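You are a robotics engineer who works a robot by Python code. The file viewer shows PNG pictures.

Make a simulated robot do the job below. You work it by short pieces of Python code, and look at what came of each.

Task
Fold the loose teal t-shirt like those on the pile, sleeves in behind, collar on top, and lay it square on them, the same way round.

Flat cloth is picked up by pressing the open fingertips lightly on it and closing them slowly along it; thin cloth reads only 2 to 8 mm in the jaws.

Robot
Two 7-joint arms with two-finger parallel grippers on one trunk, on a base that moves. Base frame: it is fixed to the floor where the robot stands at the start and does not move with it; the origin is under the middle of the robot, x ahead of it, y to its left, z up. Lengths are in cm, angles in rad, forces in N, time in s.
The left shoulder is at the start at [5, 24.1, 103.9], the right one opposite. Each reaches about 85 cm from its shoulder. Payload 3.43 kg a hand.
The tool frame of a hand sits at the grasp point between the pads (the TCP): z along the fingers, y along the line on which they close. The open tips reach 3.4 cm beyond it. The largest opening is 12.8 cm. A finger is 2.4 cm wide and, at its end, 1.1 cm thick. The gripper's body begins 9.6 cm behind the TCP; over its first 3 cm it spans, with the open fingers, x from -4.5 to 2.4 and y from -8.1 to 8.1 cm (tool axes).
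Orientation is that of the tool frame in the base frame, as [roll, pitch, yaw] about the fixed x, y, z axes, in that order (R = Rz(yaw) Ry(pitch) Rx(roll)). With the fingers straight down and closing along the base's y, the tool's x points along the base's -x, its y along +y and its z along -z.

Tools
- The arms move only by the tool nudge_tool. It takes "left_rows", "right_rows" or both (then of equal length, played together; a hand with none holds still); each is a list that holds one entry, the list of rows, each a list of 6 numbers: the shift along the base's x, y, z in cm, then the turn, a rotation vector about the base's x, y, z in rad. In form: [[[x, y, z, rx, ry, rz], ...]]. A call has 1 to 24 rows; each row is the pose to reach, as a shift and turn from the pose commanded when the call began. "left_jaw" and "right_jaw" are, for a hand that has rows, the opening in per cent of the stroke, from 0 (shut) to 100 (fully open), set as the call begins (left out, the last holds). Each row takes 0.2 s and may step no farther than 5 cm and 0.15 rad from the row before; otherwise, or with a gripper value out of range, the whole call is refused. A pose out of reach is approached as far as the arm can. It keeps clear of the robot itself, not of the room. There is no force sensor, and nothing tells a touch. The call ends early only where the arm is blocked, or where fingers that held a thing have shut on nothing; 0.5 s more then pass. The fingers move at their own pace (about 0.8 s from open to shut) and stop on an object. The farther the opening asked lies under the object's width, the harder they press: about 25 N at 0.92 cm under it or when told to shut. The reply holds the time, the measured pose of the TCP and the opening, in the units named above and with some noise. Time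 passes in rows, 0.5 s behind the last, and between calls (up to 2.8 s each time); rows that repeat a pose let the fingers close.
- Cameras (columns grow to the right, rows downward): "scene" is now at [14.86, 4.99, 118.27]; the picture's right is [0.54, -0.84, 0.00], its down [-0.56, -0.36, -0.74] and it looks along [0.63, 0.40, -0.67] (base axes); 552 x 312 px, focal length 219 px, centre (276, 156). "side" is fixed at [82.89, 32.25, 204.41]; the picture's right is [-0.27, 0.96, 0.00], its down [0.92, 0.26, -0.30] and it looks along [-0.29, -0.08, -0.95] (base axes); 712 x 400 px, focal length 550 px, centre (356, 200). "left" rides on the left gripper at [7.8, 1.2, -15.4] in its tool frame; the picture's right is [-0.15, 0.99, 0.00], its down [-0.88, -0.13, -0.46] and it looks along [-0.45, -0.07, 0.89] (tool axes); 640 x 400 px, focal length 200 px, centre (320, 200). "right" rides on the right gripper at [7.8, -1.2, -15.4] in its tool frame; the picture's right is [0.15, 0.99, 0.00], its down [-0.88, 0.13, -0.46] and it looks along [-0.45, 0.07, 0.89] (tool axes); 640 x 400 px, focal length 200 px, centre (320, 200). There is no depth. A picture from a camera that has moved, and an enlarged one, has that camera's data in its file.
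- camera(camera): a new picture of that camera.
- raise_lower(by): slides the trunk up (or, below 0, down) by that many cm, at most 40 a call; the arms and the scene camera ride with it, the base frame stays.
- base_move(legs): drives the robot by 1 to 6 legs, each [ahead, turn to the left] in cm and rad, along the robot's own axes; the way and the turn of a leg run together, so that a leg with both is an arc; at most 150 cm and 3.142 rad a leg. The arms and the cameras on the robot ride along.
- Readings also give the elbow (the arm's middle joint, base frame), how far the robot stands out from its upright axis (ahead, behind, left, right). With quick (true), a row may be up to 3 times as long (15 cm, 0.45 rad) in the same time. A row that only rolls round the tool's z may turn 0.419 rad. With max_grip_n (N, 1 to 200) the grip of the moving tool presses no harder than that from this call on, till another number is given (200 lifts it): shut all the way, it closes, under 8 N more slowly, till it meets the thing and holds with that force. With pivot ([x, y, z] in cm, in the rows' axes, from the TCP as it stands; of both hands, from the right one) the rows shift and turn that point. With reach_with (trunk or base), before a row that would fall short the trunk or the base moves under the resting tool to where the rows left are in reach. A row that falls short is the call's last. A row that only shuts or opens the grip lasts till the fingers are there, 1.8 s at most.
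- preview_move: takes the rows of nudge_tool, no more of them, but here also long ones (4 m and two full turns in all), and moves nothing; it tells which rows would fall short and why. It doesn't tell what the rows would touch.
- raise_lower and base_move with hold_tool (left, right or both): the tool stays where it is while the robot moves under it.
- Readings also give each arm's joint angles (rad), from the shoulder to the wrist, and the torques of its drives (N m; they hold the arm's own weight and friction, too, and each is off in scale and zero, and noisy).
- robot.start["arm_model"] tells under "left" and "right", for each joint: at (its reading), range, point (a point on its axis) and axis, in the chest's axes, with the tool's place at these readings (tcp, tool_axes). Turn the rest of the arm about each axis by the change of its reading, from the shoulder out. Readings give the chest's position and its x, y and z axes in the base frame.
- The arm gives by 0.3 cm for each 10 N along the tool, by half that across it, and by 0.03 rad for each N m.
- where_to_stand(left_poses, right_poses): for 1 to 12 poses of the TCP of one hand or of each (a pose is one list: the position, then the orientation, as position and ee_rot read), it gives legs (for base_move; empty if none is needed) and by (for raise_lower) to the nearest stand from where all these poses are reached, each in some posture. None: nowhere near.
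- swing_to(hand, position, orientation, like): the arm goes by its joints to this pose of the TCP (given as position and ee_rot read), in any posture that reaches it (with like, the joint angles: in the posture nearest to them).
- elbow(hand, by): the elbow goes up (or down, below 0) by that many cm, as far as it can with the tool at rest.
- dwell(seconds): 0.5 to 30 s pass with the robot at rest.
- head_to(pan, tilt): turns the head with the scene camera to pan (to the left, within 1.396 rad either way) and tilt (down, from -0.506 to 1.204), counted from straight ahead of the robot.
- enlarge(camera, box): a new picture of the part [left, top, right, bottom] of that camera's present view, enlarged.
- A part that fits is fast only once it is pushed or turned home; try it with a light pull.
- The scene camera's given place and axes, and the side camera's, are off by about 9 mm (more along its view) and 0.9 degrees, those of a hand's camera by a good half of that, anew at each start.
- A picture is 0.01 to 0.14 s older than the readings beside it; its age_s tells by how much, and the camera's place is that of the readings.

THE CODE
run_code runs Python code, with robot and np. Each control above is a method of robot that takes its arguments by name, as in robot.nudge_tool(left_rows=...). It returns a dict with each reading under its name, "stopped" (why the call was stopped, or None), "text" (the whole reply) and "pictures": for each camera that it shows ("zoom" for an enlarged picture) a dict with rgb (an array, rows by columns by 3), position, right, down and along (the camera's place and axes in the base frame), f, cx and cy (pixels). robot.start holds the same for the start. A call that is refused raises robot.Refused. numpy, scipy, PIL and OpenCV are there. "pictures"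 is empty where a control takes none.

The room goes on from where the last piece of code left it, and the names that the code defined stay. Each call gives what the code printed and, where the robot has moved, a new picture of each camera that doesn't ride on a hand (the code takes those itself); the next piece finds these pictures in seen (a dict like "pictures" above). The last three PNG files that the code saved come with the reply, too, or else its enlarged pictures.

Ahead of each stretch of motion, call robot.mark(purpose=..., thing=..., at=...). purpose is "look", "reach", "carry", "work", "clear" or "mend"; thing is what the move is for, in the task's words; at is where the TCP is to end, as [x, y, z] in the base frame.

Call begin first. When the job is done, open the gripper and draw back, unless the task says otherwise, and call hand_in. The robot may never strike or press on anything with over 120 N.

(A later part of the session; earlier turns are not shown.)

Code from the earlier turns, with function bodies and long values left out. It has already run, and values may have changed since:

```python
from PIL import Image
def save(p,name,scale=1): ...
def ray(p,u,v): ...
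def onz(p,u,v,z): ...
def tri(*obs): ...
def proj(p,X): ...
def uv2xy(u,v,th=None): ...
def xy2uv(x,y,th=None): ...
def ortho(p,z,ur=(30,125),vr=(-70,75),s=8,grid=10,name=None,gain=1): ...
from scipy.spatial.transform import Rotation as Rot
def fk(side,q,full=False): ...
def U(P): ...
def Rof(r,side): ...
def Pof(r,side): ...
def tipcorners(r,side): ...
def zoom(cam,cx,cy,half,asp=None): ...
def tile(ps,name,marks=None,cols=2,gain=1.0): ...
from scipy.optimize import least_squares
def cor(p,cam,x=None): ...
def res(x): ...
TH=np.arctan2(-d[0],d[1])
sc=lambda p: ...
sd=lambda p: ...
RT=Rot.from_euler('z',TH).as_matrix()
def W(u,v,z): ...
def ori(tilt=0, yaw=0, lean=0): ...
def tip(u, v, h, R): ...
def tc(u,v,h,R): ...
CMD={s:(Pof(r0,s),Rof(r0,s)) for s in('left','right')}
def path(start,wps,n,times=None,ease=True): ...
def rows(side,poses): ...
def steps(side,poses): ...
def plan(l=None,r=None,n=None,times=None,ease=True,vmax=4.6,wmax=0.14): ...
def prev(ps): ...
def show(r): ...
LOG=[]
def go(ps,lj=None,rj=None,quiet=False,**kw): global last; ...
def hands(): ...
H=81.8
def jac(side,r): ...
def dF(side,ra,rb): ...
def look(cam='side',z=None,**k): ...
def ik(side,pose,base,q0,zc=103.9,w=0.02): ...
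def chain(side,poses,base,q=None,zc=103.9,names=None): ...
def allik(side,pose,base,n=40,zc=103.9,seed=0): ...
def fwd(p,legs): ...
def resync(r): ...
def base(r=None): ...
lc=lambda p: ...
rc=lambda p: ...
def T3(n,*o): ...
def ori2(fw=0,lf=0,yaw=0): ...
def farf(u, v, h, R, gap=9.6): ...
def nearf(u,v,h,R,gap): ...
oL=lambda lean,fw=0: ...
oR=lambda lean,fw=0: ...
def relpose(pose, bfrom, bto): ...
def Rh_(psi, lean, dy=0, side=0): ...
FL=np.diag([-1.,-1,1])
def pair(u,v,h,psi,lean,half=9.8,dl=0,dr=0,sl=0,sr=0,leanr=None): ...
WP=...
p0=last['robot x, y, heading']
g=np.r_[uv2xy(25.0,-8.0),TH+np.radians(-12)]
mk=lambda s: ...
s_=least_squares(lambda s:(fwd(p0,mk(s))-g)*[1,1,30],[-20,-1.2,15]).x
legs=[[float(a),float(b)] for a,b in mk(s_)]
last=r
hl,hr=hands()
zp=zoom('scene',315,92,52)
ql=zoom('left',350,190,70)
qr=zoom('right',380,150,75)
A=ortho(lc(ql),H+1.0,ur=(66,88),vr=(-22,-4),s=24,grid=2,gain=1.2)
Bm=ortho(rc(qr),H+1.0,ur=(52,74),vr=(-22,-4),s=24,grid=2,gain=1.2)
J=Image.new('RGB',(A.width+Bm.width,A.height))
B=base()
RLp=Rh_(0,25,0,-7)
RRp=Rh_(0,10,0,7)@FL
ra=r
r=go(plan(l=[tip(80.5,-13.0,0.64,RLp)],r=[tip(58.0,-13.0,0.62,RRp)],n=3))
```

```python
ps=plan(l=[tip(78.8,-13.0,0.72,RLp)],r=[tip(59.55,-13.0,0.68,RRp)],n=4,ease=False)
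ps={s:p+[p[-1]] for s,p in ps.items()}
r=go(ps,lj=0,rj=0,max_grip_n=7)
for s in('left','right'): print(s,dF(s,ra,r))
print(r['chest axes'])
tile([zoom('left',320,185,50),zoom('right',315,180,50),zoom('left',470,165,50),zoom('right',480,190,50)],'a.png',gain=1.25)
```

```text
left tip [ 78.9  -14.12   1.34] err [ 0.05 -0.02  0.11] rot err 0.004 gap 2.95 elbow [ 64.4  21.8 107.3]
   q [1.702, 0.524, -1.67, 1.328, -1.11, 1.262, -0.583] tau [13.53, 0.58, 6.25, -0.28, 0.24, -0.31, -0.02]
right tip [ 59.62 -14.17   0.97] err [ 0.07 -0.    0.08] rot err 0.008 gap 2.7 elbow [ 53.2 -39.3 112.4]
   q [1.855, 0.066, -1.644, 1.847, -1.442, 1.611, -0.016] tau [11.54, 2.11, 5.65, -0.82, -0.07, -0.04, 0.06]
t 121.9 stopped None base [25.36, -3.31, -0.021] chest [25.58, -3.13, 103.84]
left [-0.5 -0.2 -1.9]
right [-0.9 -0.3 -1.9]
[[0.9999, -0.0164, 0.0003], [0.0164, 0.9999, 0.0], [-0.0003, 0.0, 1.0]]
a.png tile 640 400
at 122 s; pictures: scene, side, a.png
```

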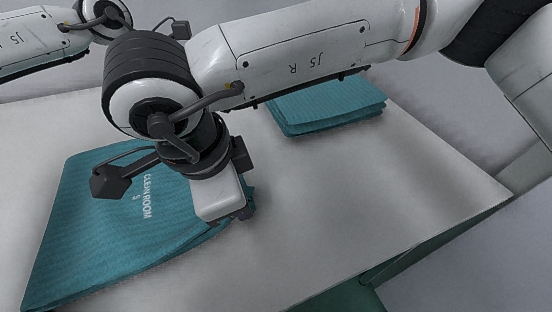

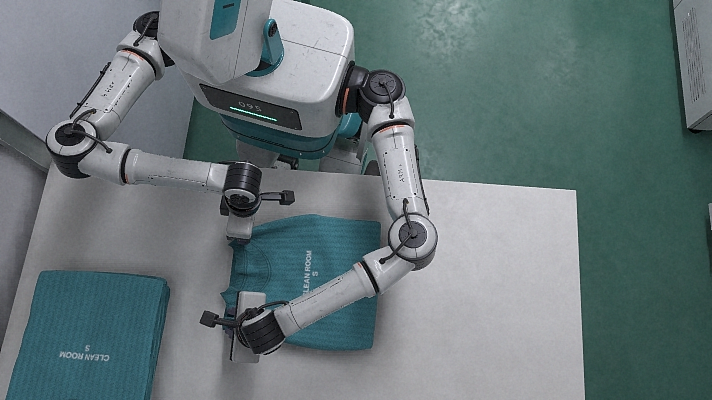

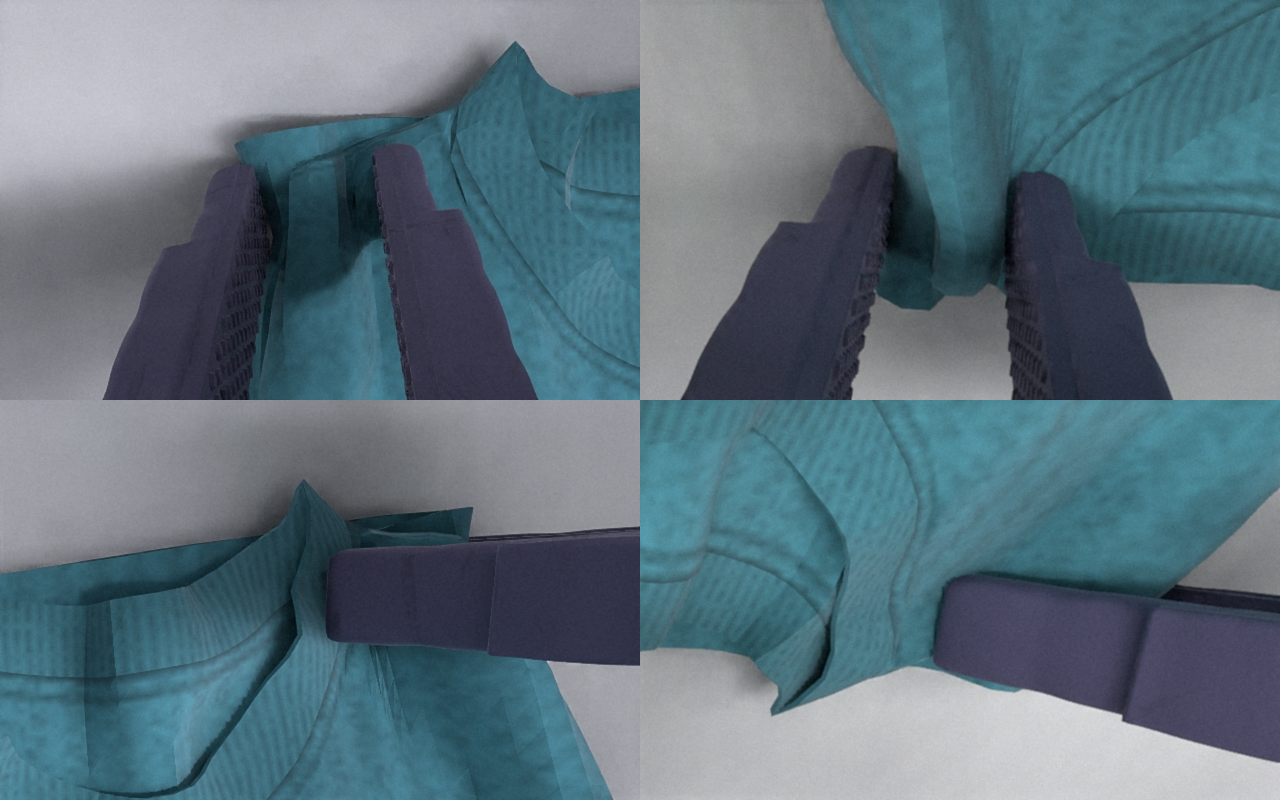

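```python
rr=robot.camera(camera='left'); print({k:v for k,v in rr.items() if 'gap' in k or k=='t'})
tile([zoom('left',320,185,50),zoom('right',315,180,50),zoom('left',470,165,50),zoom('right',480,190,50)],'a.png',gain=1.25)
```

```text
{}
a.png tile 640 400
at 122 s; pictures: a.png
```

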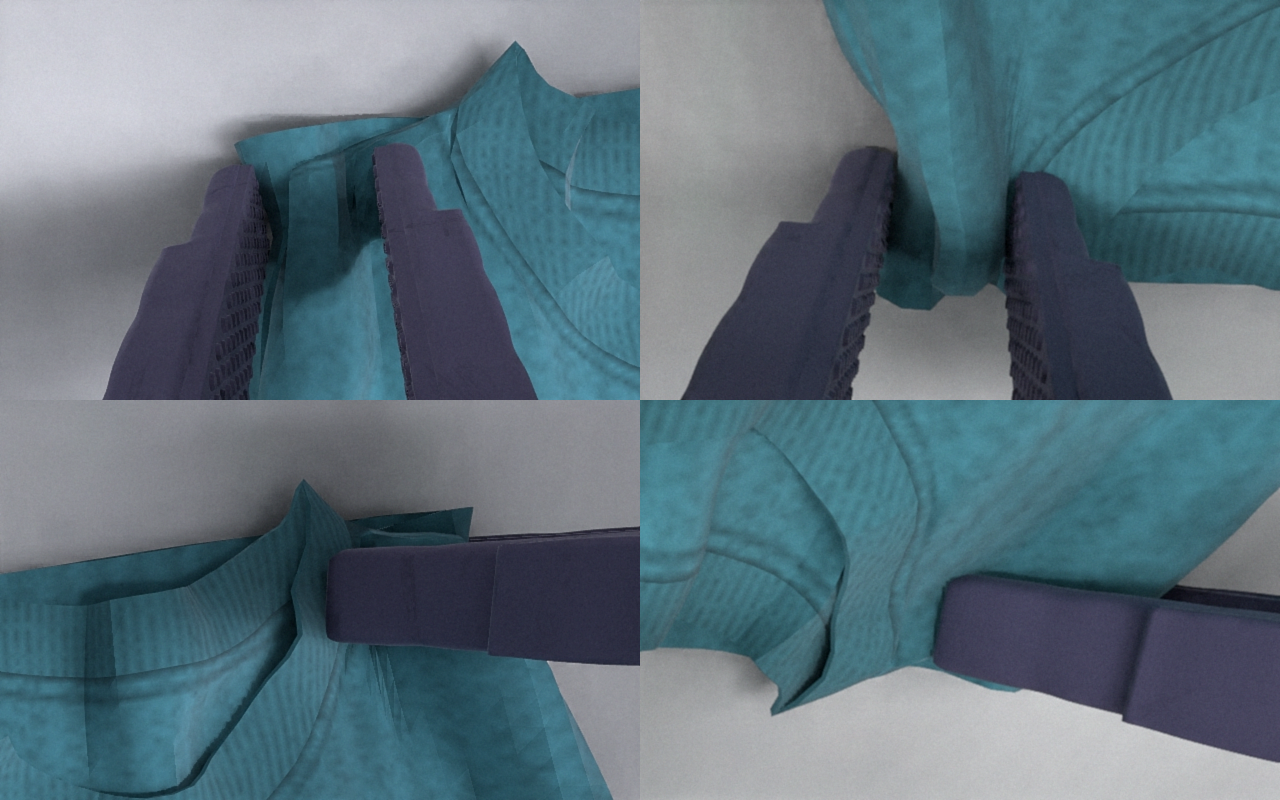

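```python
r=go({'left':[CMD['left']]*2,'right':[CMD['right']]*2},lj=0,rj=0,max_grip_n=25)
for s in('left','right'): print(s,dF(s,ra,r))
tile([zoom('left',320,185,50),zoom('right',315,180,50),zoom('left',470,165,50),zoom('right',480,190,50)],'a.png',gain=1.25)
```

```text
left tip [ 78.83 -14.09   1.45] err [-0.02 -0.01  0.23] rot err 0.004 gap 0.68 elbow [ 64.4  21.8 107.4]
   q [1.703, 0.524, -1.669, 1.328, -1.112, 1.265, -0.581] tau [13.0, 0.03, 4.86, -0.37, -0.05, -0.08, 0.05]
right tip [ 59.65 -14.16   1.08] err [ 0.11 -0.    0.2 ] rot err 0.009 gap 0.68 elbow [ 53.2 -39.4 112.4]
   q [1.855, 0.07, -1.642, 1.843, -1.438, 1.611, -0.021] tau [10.33, 2.32, 5.02, -1.16, 0.15, 0.18, -0.07]
t 122.8 stopped None base [25.36, -3.31, -0.021] chest [25.55, -3.13, 103.85]
left [-0.2 -0.6 -4.2]
right [-0.4 -0.7 -4.8]
a.png tile 640 400
at 125 s; pictures: scene, side, a.png
```

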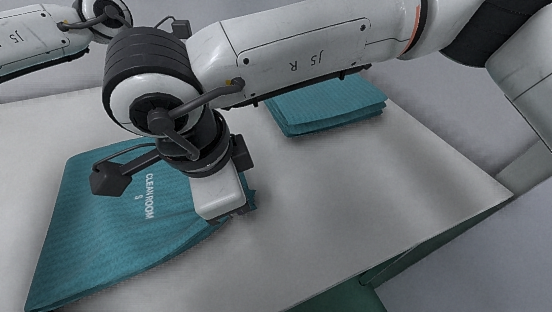

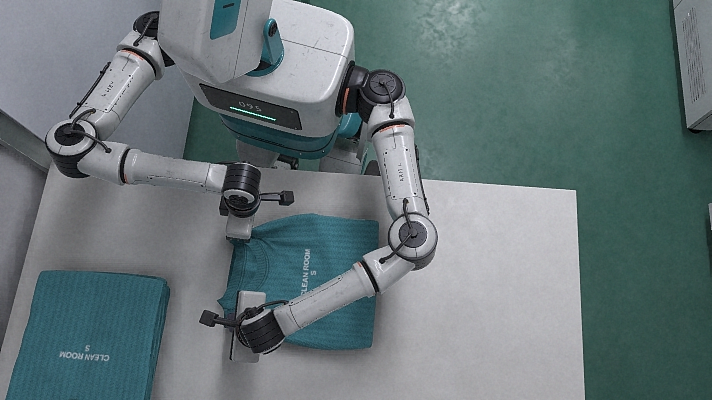

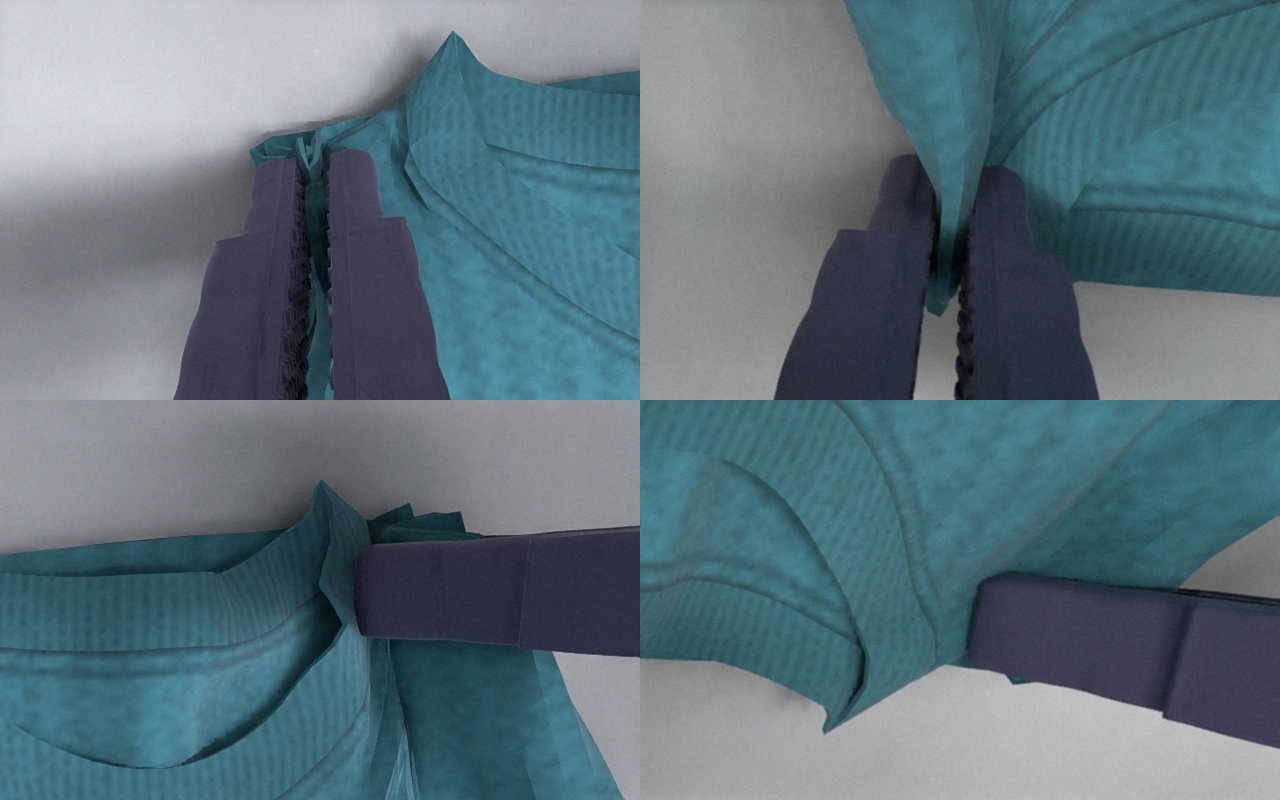

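```python
HALF=9.62
def P2(u,v,h,psi,lean,**k): return pair(u,v,h,psi,lean,half=HALF,**k)
robot.mark(purpose='carry',thing='folded teal t-shirt onto the pile',at=list(P2(101.3,-42.1,7.2,90,59,dl=-21,dr=-13,leanr=51)[0][0]))
w=P2(69.2,-13.0,9,0,26,sl=-5,sr=5,leanr=11)
r=go(plan(l=[w[0]],r=[w[1]],n=5))
tile([zoom('left',380,185,110),zoom('right',380,170,110),zoom('scene',200,180,100),zoom('side',290,280,85)],'a.png',gain=1.2)
```

```text
left tip [ 78.9  -14.07   9.54] err [0.03 0.   0.02] rot err 0.004 gap 0.61 elbow [ 63.8  21.9 111.3]
   q [1.843, 0.522, -1.634, 1.316, -1.054, 1.36, -0.548] tau [14.1, 0.37, 6.73, -1.15, 0.33, -0.5, -0.03]
right tip [ 59.55 -14.21   9.25] err [-0.02 -0.03  0.02] rot err 0.005 gap 0.68 elbow [ 51.7 -38.5 117. ]
   q [2.002, 0.054, -1.541, 1.717, -1.25, 1.74, -0.122] tau [11.65, 3.08, 6.42, -2.51, -0.31, 0.22, -0.05]
t 127.3 stopped None base [25.36, -3.31, -0.021] chest [25.61, -3.13, 103.9]
a.png tile 712 400
at 128 s; pictures: scene, side, a.png
```

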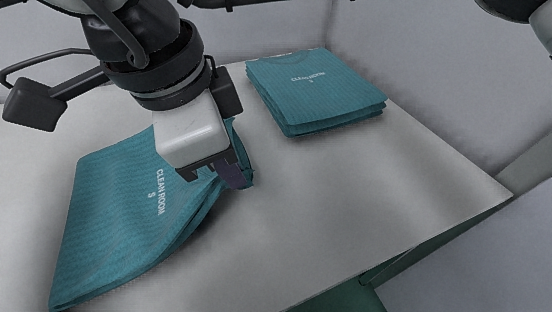

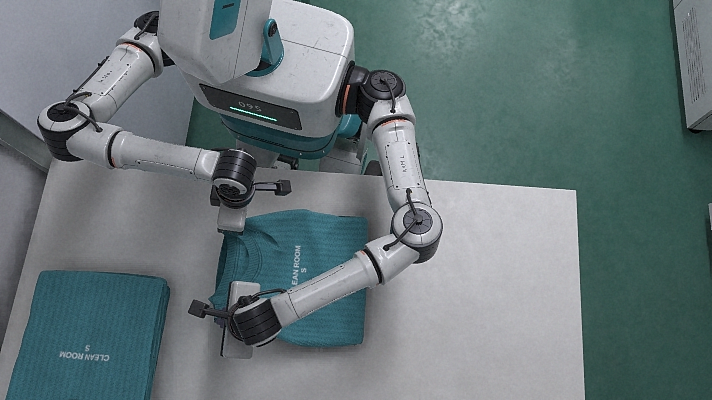

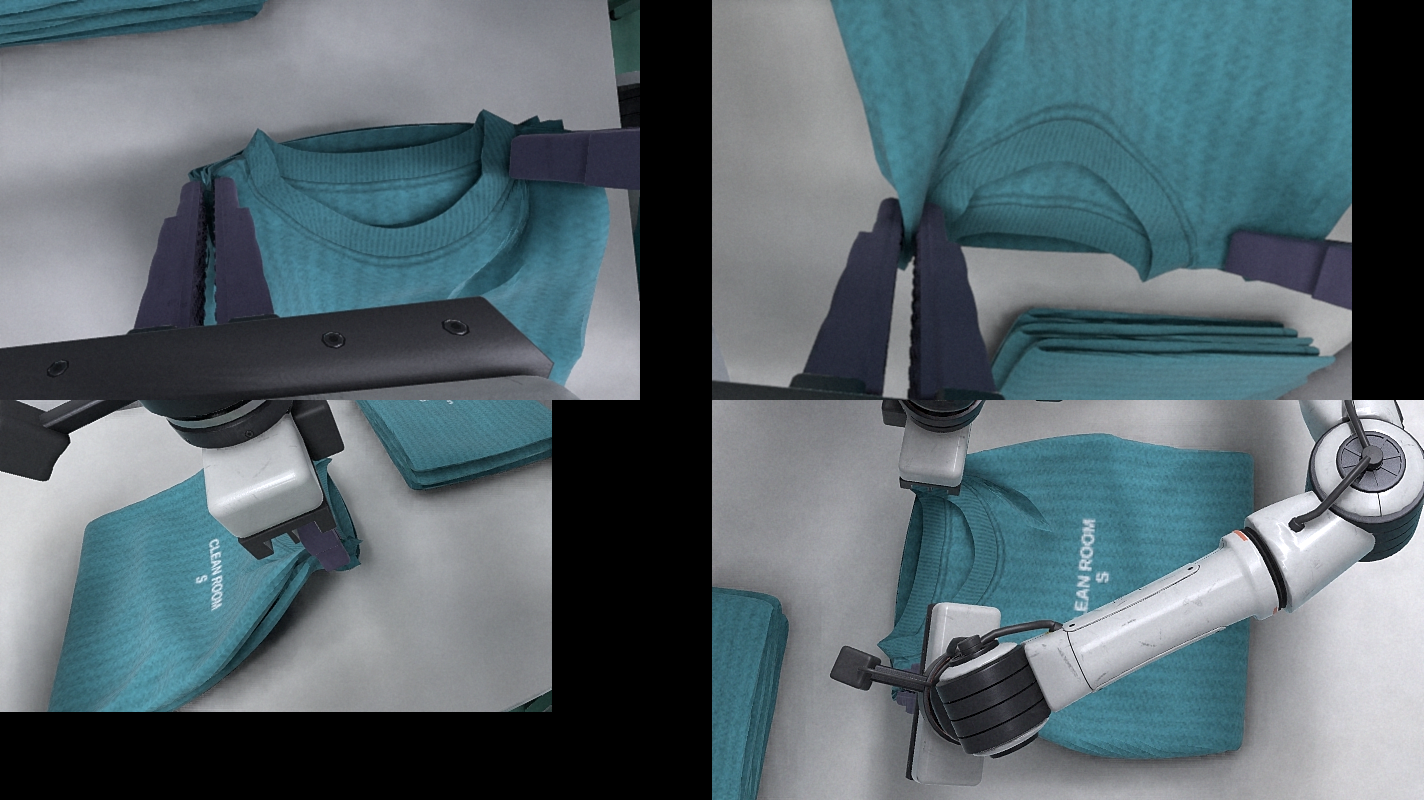

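```python
W1=[P2(69.2,-13.0,22,0,29,sl=-3,sr=3,leanr=14),P2(69.2,-15,32.5,4,32,dl=-2,dr=-1,sl=-2,sr=2,leanr=18),P2(69,-22,37.5,26,35,dl=-8,dr=-6,leanr=20),P2(68.5,-31,38.5,56,38,dl=-17,dr=-12,leanr=21)]
ps=plan(l=[w[0] for w in W1],r=[w[1] for w in W1],n=20,times=[13,24,35,47]); print([steps(s,p) for s,p in ps.items()]); rr=prev(ps)
if 'every row' in rr['text']:
    r=go(ps); print(r['stands out'])
    hl,hr=hands(); tile([hl,hr],'a.png',gain=1.15)
```

```text
[(np.float64(3.049930578446917), 0.08027257505048555), (np.float64(3.4573211230248213), 0.0909058978172098)]
every row is in reach
left tip [ 74.48 -23.79  39.23] err [-0.   -0.04 -0.01] rot err 0.002 gap 0.61 elbow [ 54.9  13.5 127.2]
   q [2.436, 0.182, -1.609, 1.063, -1.063, 1.428, 0.339] tau [10.7, 3.38, 4.26, -3.96, -0.28, -0.65, -0.01]
right tip [ 63.93 -39.78  38.88] err [ 0.02  0.   -0.05] rot err 0.004 gap 0.65 elbow [ 33.6 -44.2 131.1]
   q [2.772, 0.353, -2.117, 1.143, -0.937, 1.901, -1.988] tau [10.2, -0.31, 3.33, -4.32, -0.55, -0.19, -0.01]
t 132.5 stopped None base [25.36, -3.31, -0.021] chest [25.6, -3.13, 103.82]
[54.0, 28.0, 34.0, 41.0]
a.png tile 640 400
at 133 s; pictures: scene, side, a.png
```

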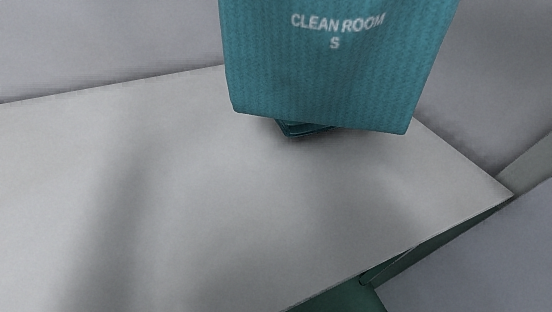

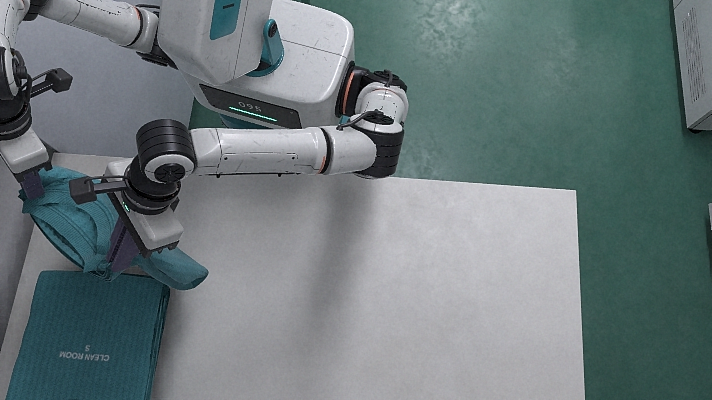

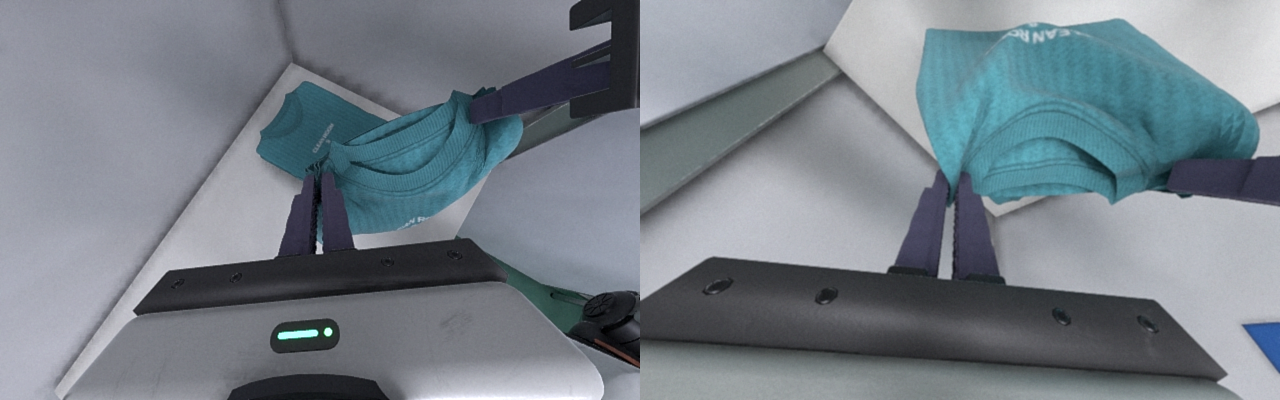

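```python
C3=robot.camera(camera='scene')['pictures']['scene']
T3('bottom L',(sc(C3),234,111),(rc(hr),1123-640,20)); T3('bottom R',(sc(C3),405,134),(rc(hr),926-640,29))
W2=[P2(68.3,-37.5,37.8,76,39,dl=-23,dr=-16,leanr=21),P2(68,-41.6,35.8,90,40,dl=-27,dr=-19,leanr=20)]
ps=plan(l=[w[0] for w in W2],r=[w[1] for w in W2],n=8,times=[8,14]); rr=prev(ps)
if 'every row' in rr['text']:
    r=go(ps); print(r['stands out'])
    hl,hr=hands(); tile([hl,hr],'a.png',gain=1.15)
    C3=robot.camera(camera='scene')['pictures']['scene']; save(C3,'b.png',2)
```

```text
bottom L [ 71.2 -17.1] h 13.1 [0.46, 0.46]
bottom R [ 54.7 -39.4] h 13.8 [0.03, 0.03]
every row is in reach
left tip [ 68.91 -32.39  36.57] err [ 0.09  0.02 -0.01] rot err 0.005 gap 0.61 elbow [ 49.    3.6 129.2]
   q [2.576, -0.175, -1.716, 0.986, -1.129, 1.435, 0.942] tau [9.17, 7.74, 2.96, -4.72, -0.63, -0.45, -0.03]
right tip [ 69.03 -51.6   36.24] err [-0.04 -0.01  0.02] rot err 0.006 gap 0.65 elbow [ 35.3 -50.7 126.6]
   q [2.604, 0.562, -2.1, 0.972, -1.073, 1.801, -2.723] tau [12.25, -3.32, 4.09, -2.68, -0.42, -0.47, 0.0]
t 135.2 stopped None base [25.36, -3.31, -0.021] chest [25.6, -3.13, 103.83]
[54.0, 28.0, 30.0, 46.0]
a.png tile 640 400
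at 137 s; pictures: scene, side, a.png, b.png
```

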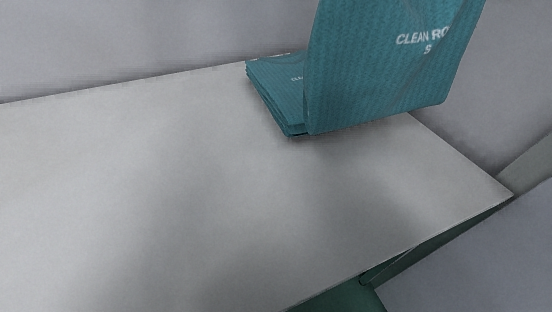

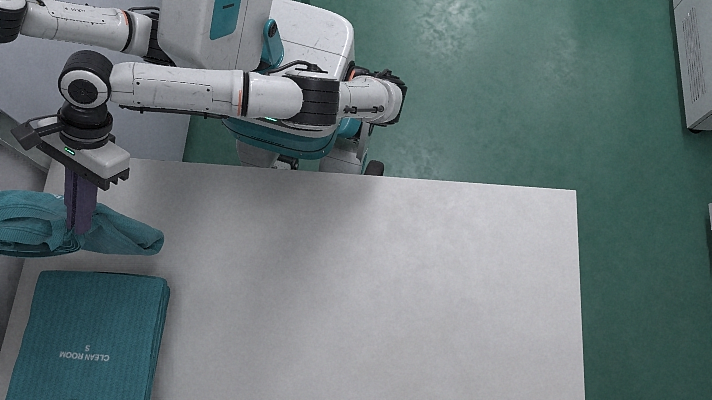

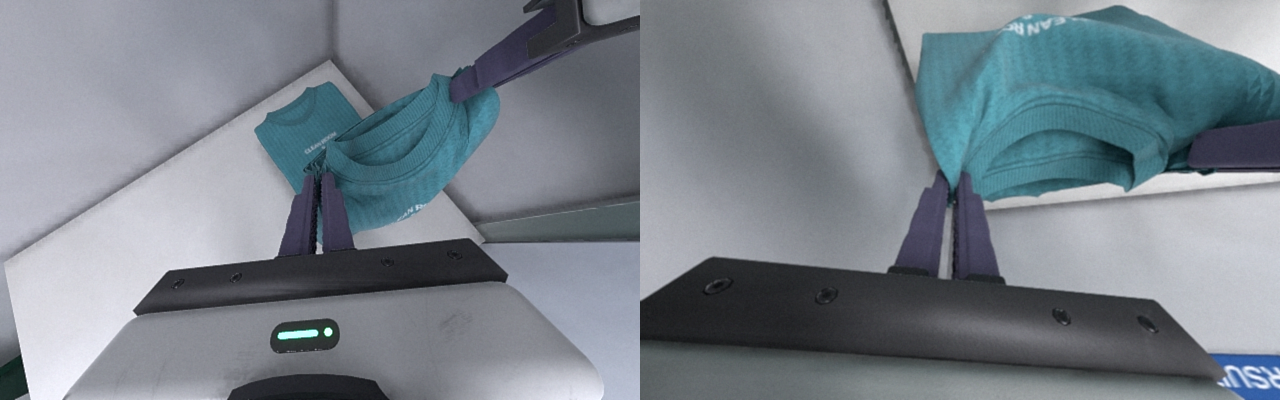

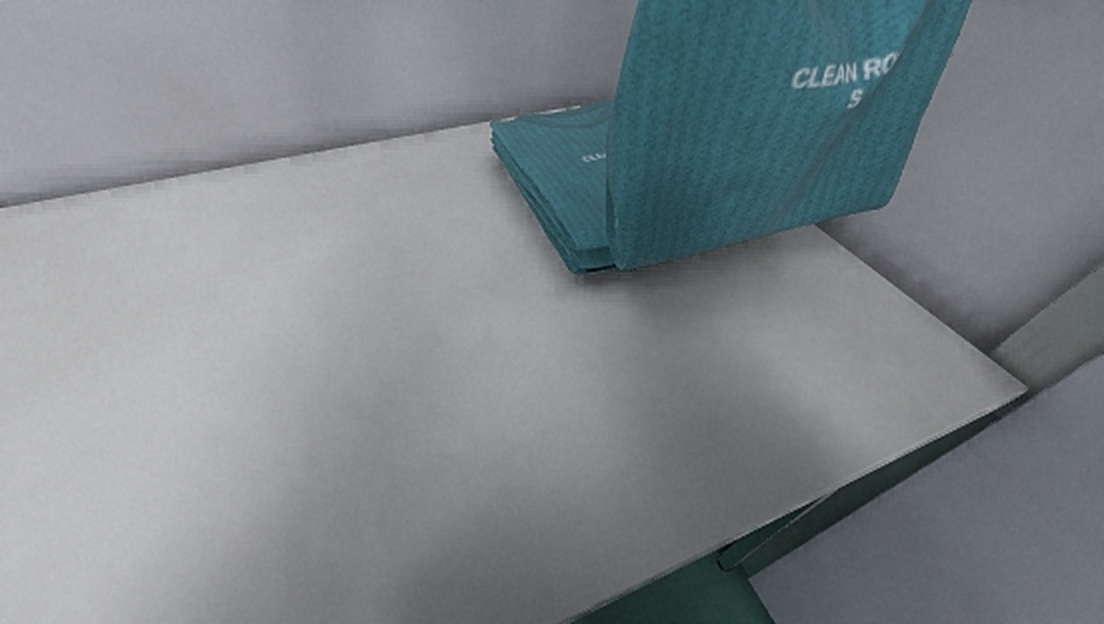

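```python
S3=robot.camera(camera='side')['pictures']['side']
T3('bottom L',(sc(C3),311,134),(rc(hr),1118-640,6),(sd(S3),163,237)); T3('bottom R',(sc(C3),444,103),(rc(hr),921-640,33))
tile([zoom('side',100,225,55),zoom('scene',380,70,70)],'a.png',gain=1.25)
```

```text
bottom L [ 63.4 -28.8] h 10.2 [0.12, 0.29, 0.35]
bottom R [ 60.6 -56.3] h 11.2 [0.01, 0.01]
a.png tile 712 400
at 138 s; pictures: a.png
```

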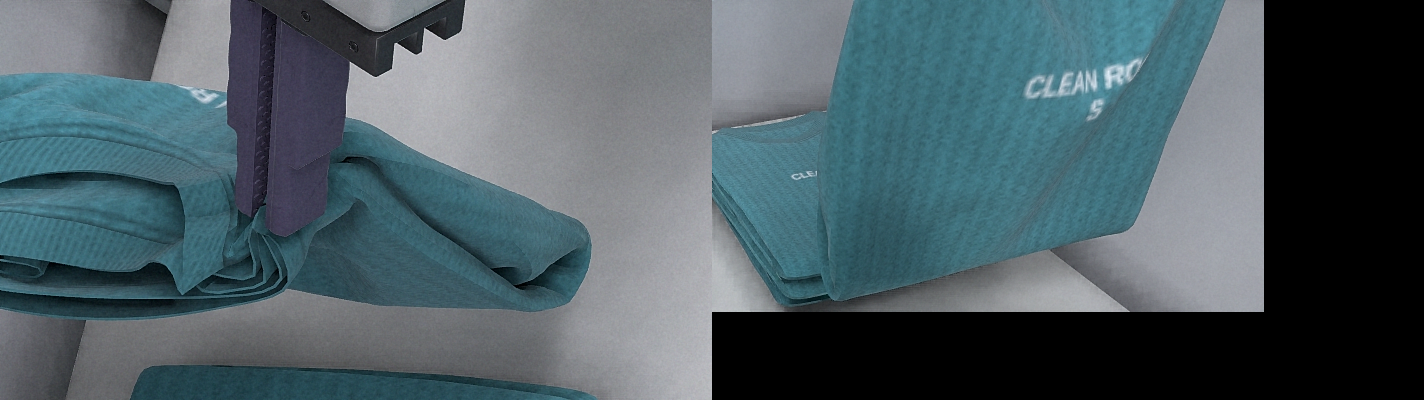

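```python
W3=[P2(73.5,-41.3,29.5,90,42,dl=-27,dr=-19,leanr=22),P2(80,-41.3,27,90,44,dl=-26,dr=-18,leanr=26),P2(88,-41.5,20.5,90,48,dl=-25,dr=-17,leanr=33),P2(95,-41.7,12.8,90,54,dl=-23,dr=-15,leanr=42),P2(99,-41.8,8.8,90,57,dl=-22,dr=-14,leanr=47)]
ps=plan(l=[w[0] for w in W3],r=[w[1] for w in W3],n=20,times=[8.5,15.5,26,36.5,42]); rr=prev(ps)
if 'every row' in rr['text']:
    r=go(ps); print(r['stands out'])
    hl,hr=hands(); zp=zoom('scene',315,92,55); tile([hl,hr,zp,zoom('side',110,320,80)],'a.png',gain=1.2)
    look(z=H+7,ur=(60,100),vr=(-62,-20),s=15,grid=5,name='b.png',gain=1.3)
```

```text
every row is in reach
left tip [ 99.57 -32.46   9.82] err [-0.04 -0.03  0.01] rot err 0.001 gap 0.61 elbow [ 61.4   0.3 110.7]
   q [1.836, -0.199, -2.138, 0.733, -1.805, 0.695, 1.122] tau [16.26, 2.2, 3.15, -4.2, -0.55, -0.33, 0.02]
right tip [ 99.75 -51.63   9.66] err [-0.04  0.   -0.02] rot err 0.004 gap 0.65 elbow [ 50.6 -47.3 111.2]
   q [1.855, 0.33, -2.121, 0.721, -1.41, 0.73, -2.646] tau [18.72, -0.33, 4.57, -3.32, -0.39, -0.85, 0.0]
t 143.4 stopped None base [25.36, -3.31, -0.021] chest [25.59, -3.13, 103.84]
[84.0, 28.0, 30.0, 40.0]
a.png tile 712 400
at 144 s; pictures: scene, side, a.png, b.png
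```

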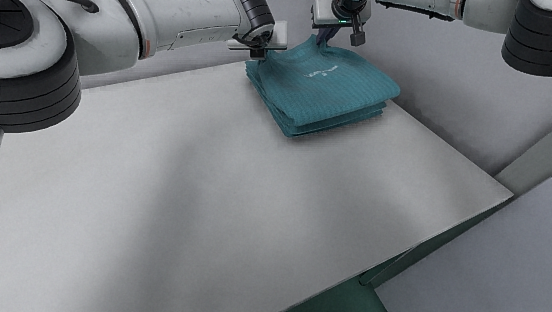

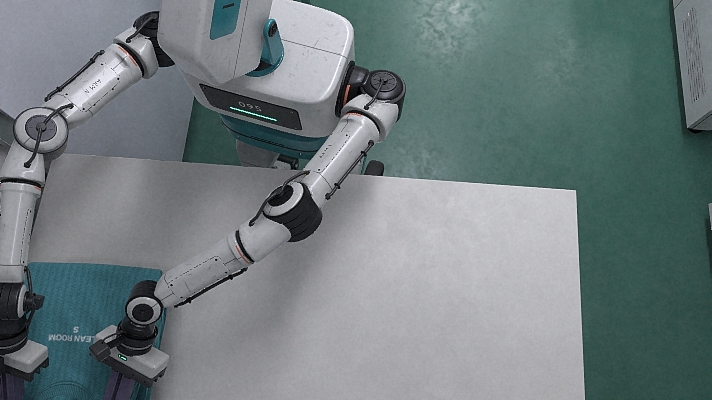

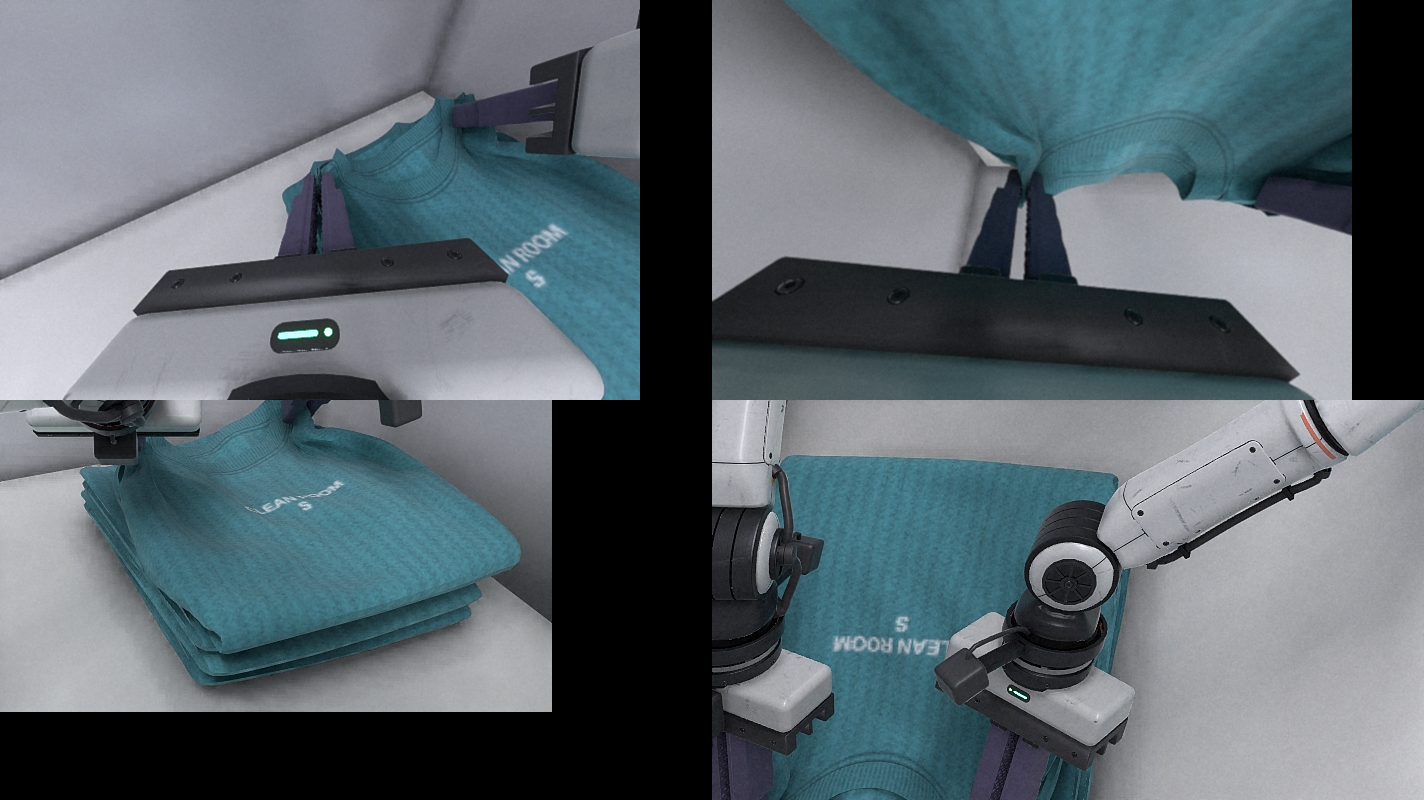

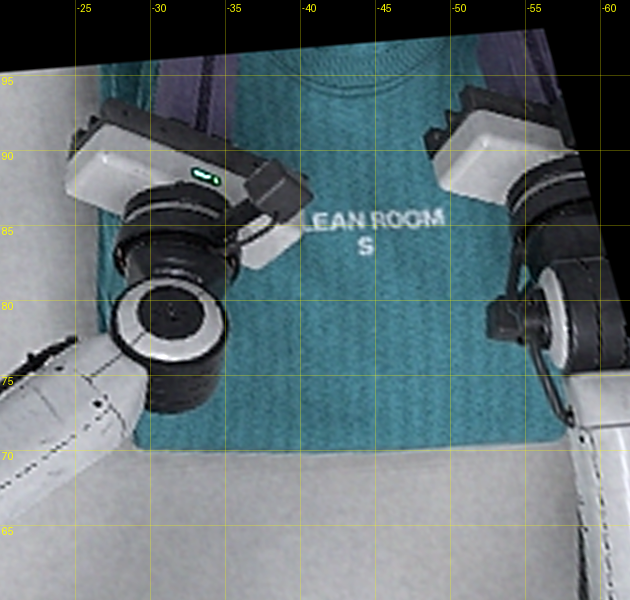

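```python
zs_=zoom('side',110,320,80)
T3('near-left',(sc(zp),222,243),(sd(zs_),1117-712,80)); T3('near-right',(sc(zp),520,157),(sd(zs_),789-712,58))
W4=[P2(100.6,-41.25,8.2,90,58,dl=-21,dr=-13,leanr=49),P2(101.2,-41.2,6.9,90,59,dl=-21,dr=-13,leanr=50)]
ps=plan(l=[w[0] for w in W4],r=[w[1] for w in W4],n=5,times=[3,5]); rr=prev(ps)
if 'every row' in rr['text']:
    ra=last; r=go(ps)
    for s in('left','right'): print(s,dF(s,ra,r))
    hl,hr=hands(); zp=zoom('scene',315,88,55); zs_=zoom('side',110,320,80); tile([hl,hr,zp,zs_],'a.png',gain=1.2)
    look(z=H+7,ur=(60,100),vr=(-62,-20),s=15,grid=5,name='b.png',gain=1.3)
```

```text
near-left [ 70.5 -29.2] h 7.0 [0.15, 0.15]
near-right [ 70.8 -57. ] h 7.4 [0.06, 0.06]
every row is in reach
left tip [101.64 -31.81   8.22] err [-0.13  0.    0.3 ] rot err 0.004 gap 0.61 elbow [ 6.18e+01 -1.00e-01  1.08e+02]
   q [1.744, -0.208, -2.093, 0.63, -1.901, 0.66, 1.105] tau [15.07, 1.95, 2.14, -3.24, -0.49, -0.13, 0.02]
right tip [101.83 -51.12   8.36] err [-0.13 -0.12  0.54] rot err 0.004 gap 0.65 elbow [ 51.8 -46.  109.1]
   q [1.782, 0.278, -2.1, 0.616, -1.415, 0.651, -2.69] tau [14.23, -1.01, 3.23, -1.42, 0.06, -0.43, -0.03]
t 145.1 stopped None base [25.35, -3.31, -0.021] chest [25.46, -3.13, 103.79]
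left [-1.5  0.9 -1.5]
right [ 2.4  0.5 -6.2]
a.png tile 712 400
at 145 s; pictures: scene, side, a.png, b.png
```

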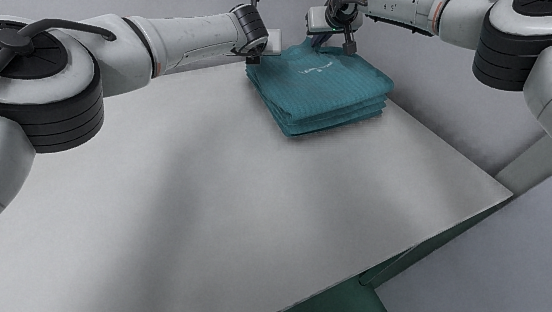

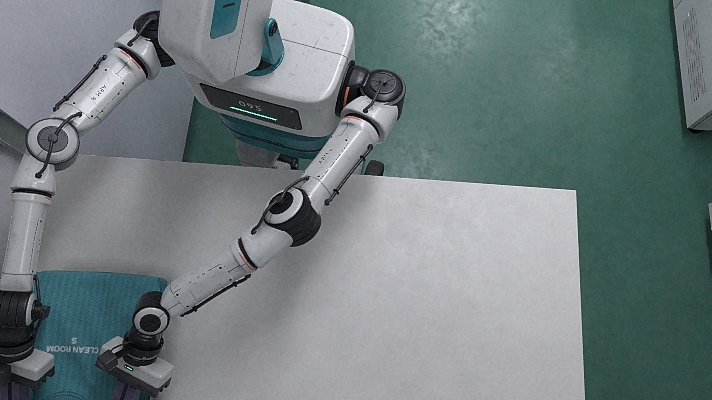

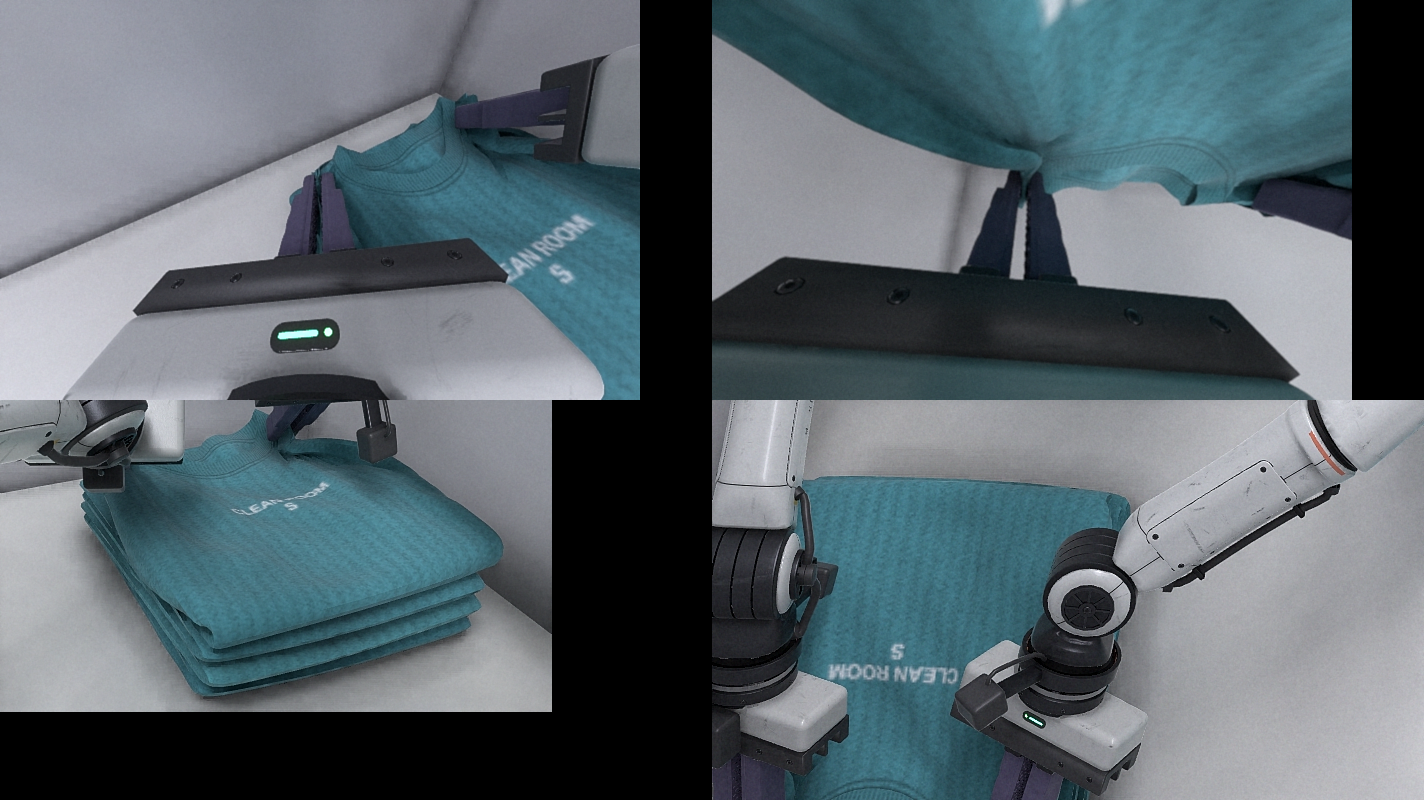

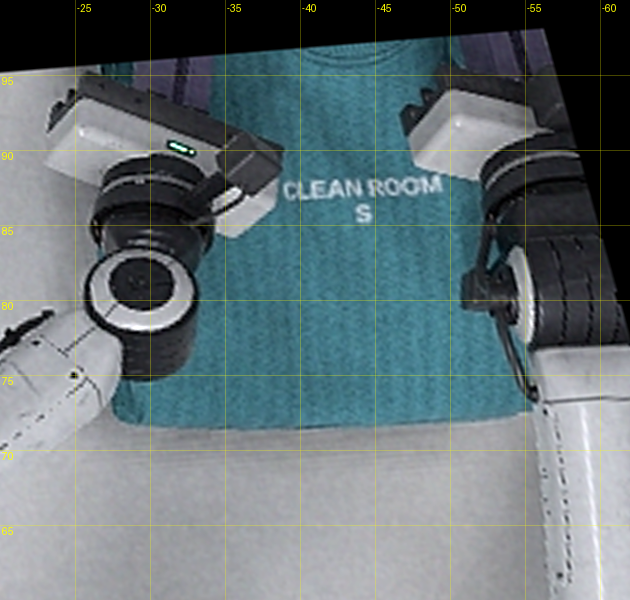

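```python
def shift(pose,d): return (pose[0]+RT@np.array(d,float),pose[1])
def outdir(side):
    y=RT.T@CMD[side][1][:,1]; y=y*np.sign(y[1])*(1 if side=='left' else -1); return y
robot.mark(purpose='clear',thing='folded teal t-shirt on the pile',at=list(shift(CMD['left'],[-4,5,6])[0]))
L0_,R0_=CMD['left'],CMD['right']; oL_,oR_=outdir('left'),outdir('right'); print(oL_.round(2),oR_.round(2))
ps={'left':[shift(L0_,[0,0,0.45]),shift(L0_,oL_*1.9+[0,0,0.5])],'right':[shift(R0_,[0,0,0.65]),shift(R0_,oR_*1.9+[0,0,0.7])]}
rr=prev(ps)
r=go(ps,lj=4.6,rj=4.6,max_grip_n=200)
hl,hr=hands(); tile([zoom('left',380,160,100),zoom('right',380,170,100),zoom('scene',295,60,35),hl],'a.png',gain=1.25)
```

```text
[0.36 0.93 0.  ] [-0.22 -0.97 -0.  ]
every row is in reach
left tip [102.46 -30.05   8.43] err [ 0.01 -0.01  0.  ] rot err 0.004 gap 4.61 elbow [ 62.5   1.7 108.7]
   q [1.768, -0.147, -2.098, 0.702, -1.918, 0.648, 1.127] tau [16.3, 1.34, 3.42, -3.36, -0.56, -0.41, 0.02]
right tip [101.54 -52.85   8.47] err [ 0.02 -0.   -0.05] rot err 0.001 gap 4.57 elbow [ 51.4 -46.7 109. ]
   q [1.778, 0.307, -2.077, 0.607, -1.398, 0.656, -2.745] tau [20.02, 0.13, 3.75, -2.88, -0.4, -0.78, 0.04]
t 146.3 stopped None base [25.36, -3.31, -0.021] chest [25.6, -3.13, 103.77]
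a.png tile 640 400
at 146 s; pictures: scene, side, a.png
```

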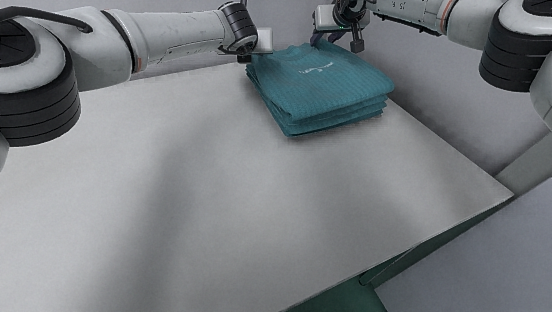

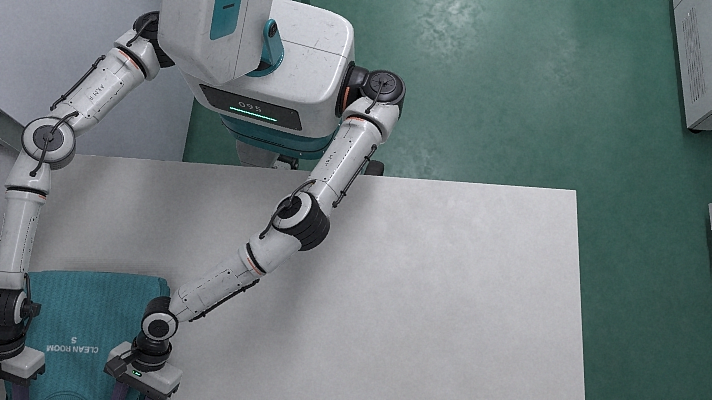

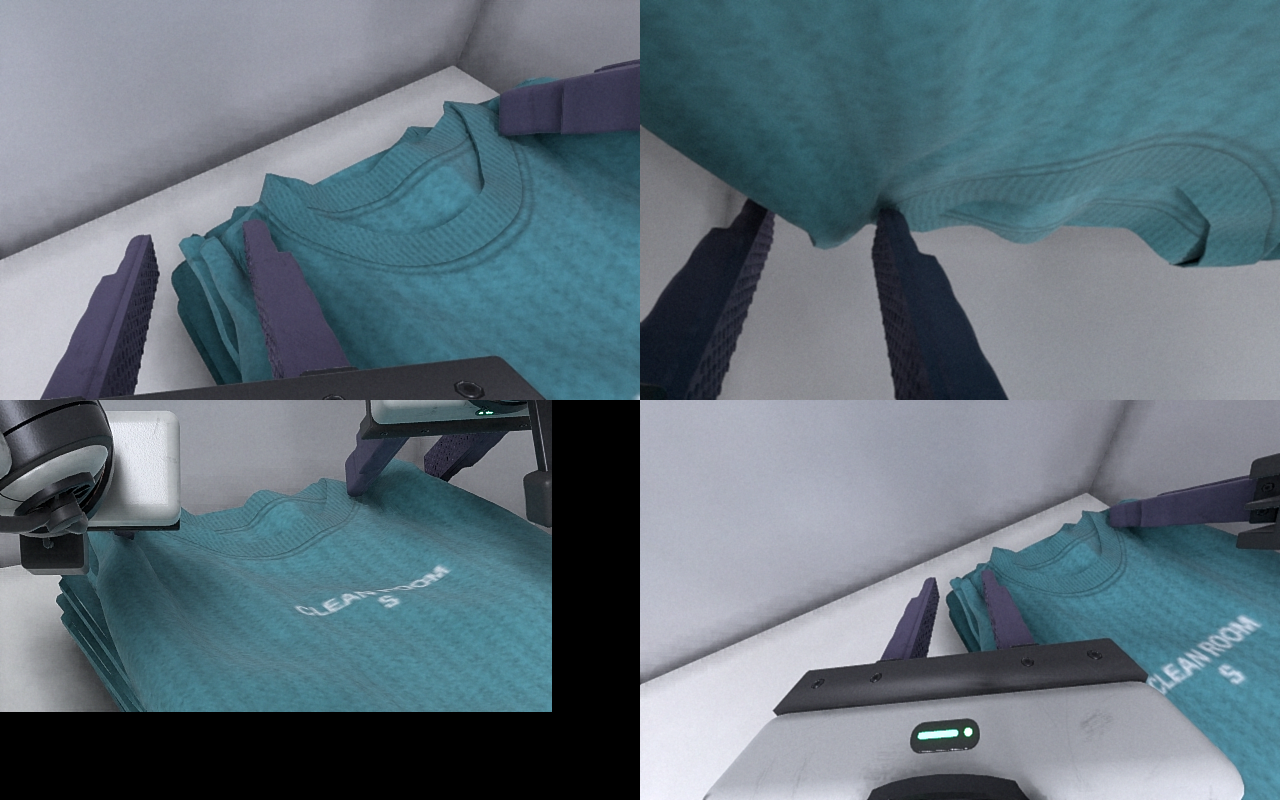

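```python
robot.mark(purpose='work',thing='folded teal t-shirt: smooth its shoulder corners on the pile',at=list(shift(CMD['left'],[0,2.4,0.4])[0]))
def turned(pose,deg):
    Rz=Rot.from_euler('z',deg,degrees=True).as_matrix(); t=pose[0]+3.4*pose[1][:,2]
    return (t-3.4*(Rz@pose[1])[:,2],Rz@pose[1])
L0_,R0_=CMD['left'],CMD['right']
ps=plan(l=[shift(L0_,[0.1,1.3,0.05]),shift(L0_,[0.2,2.3,0.45])],r=[turned(shift(R0_,[0,-1.6,0.0]),-3),turned(shift(R0_,[0,-2.9,0.35]),-6)],n=5,times=[1,2])
rr=prev(ps)
if 'every row' in rr['text']:
    ra=last; r=go(ps); print(r['stands out'])
    for s in('left','right'): print(s,dF(s,ra,r))
    hl,hr=hands(); tile([zoom('left',390,160,100),zoom('right',400,170,100),zoom('scene',295,60,35),hl],'a.png',gain=1.25)
```

```text
every row is in reach
left tip [102.64 -27.74   8.88] err [-0.    0.    0.01] rot err 0.006 gap 4.61 elbow [ 63.2   4.2 110.1]
   q [1.81, -0.061, -2.11, 0.831, -1.958, 0.644, 1.187] tau [16.95, 1.97, 3.99, -3.61, -0.54, -0.28, -0.03]
right tip [101.51 -55.79   8.89] err [-0.01 -0.05  0.02] rot err 0.001 gap 4.57 elbow [ 52.1 -45.5 108.4]
   q [1.758, 0.264, -2.086, 0.48, -1.401, 0.696, -2.71] tau [19.59, 0.21, 3.04, -3.04, -0.47, -0.78, 0.04]
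t 147.8 stopped None base [25.36, -3.31, -0.021] chest [25.6, -3.13, 103.77]
[87.0, 28.0, 30.0, 37.0]
left [-1.4  1.4  1.4]
right [ 1.3 -0.8 -0.9]
a.png tile 640 400
at 148 s; pictures: scene, side, a.png
```

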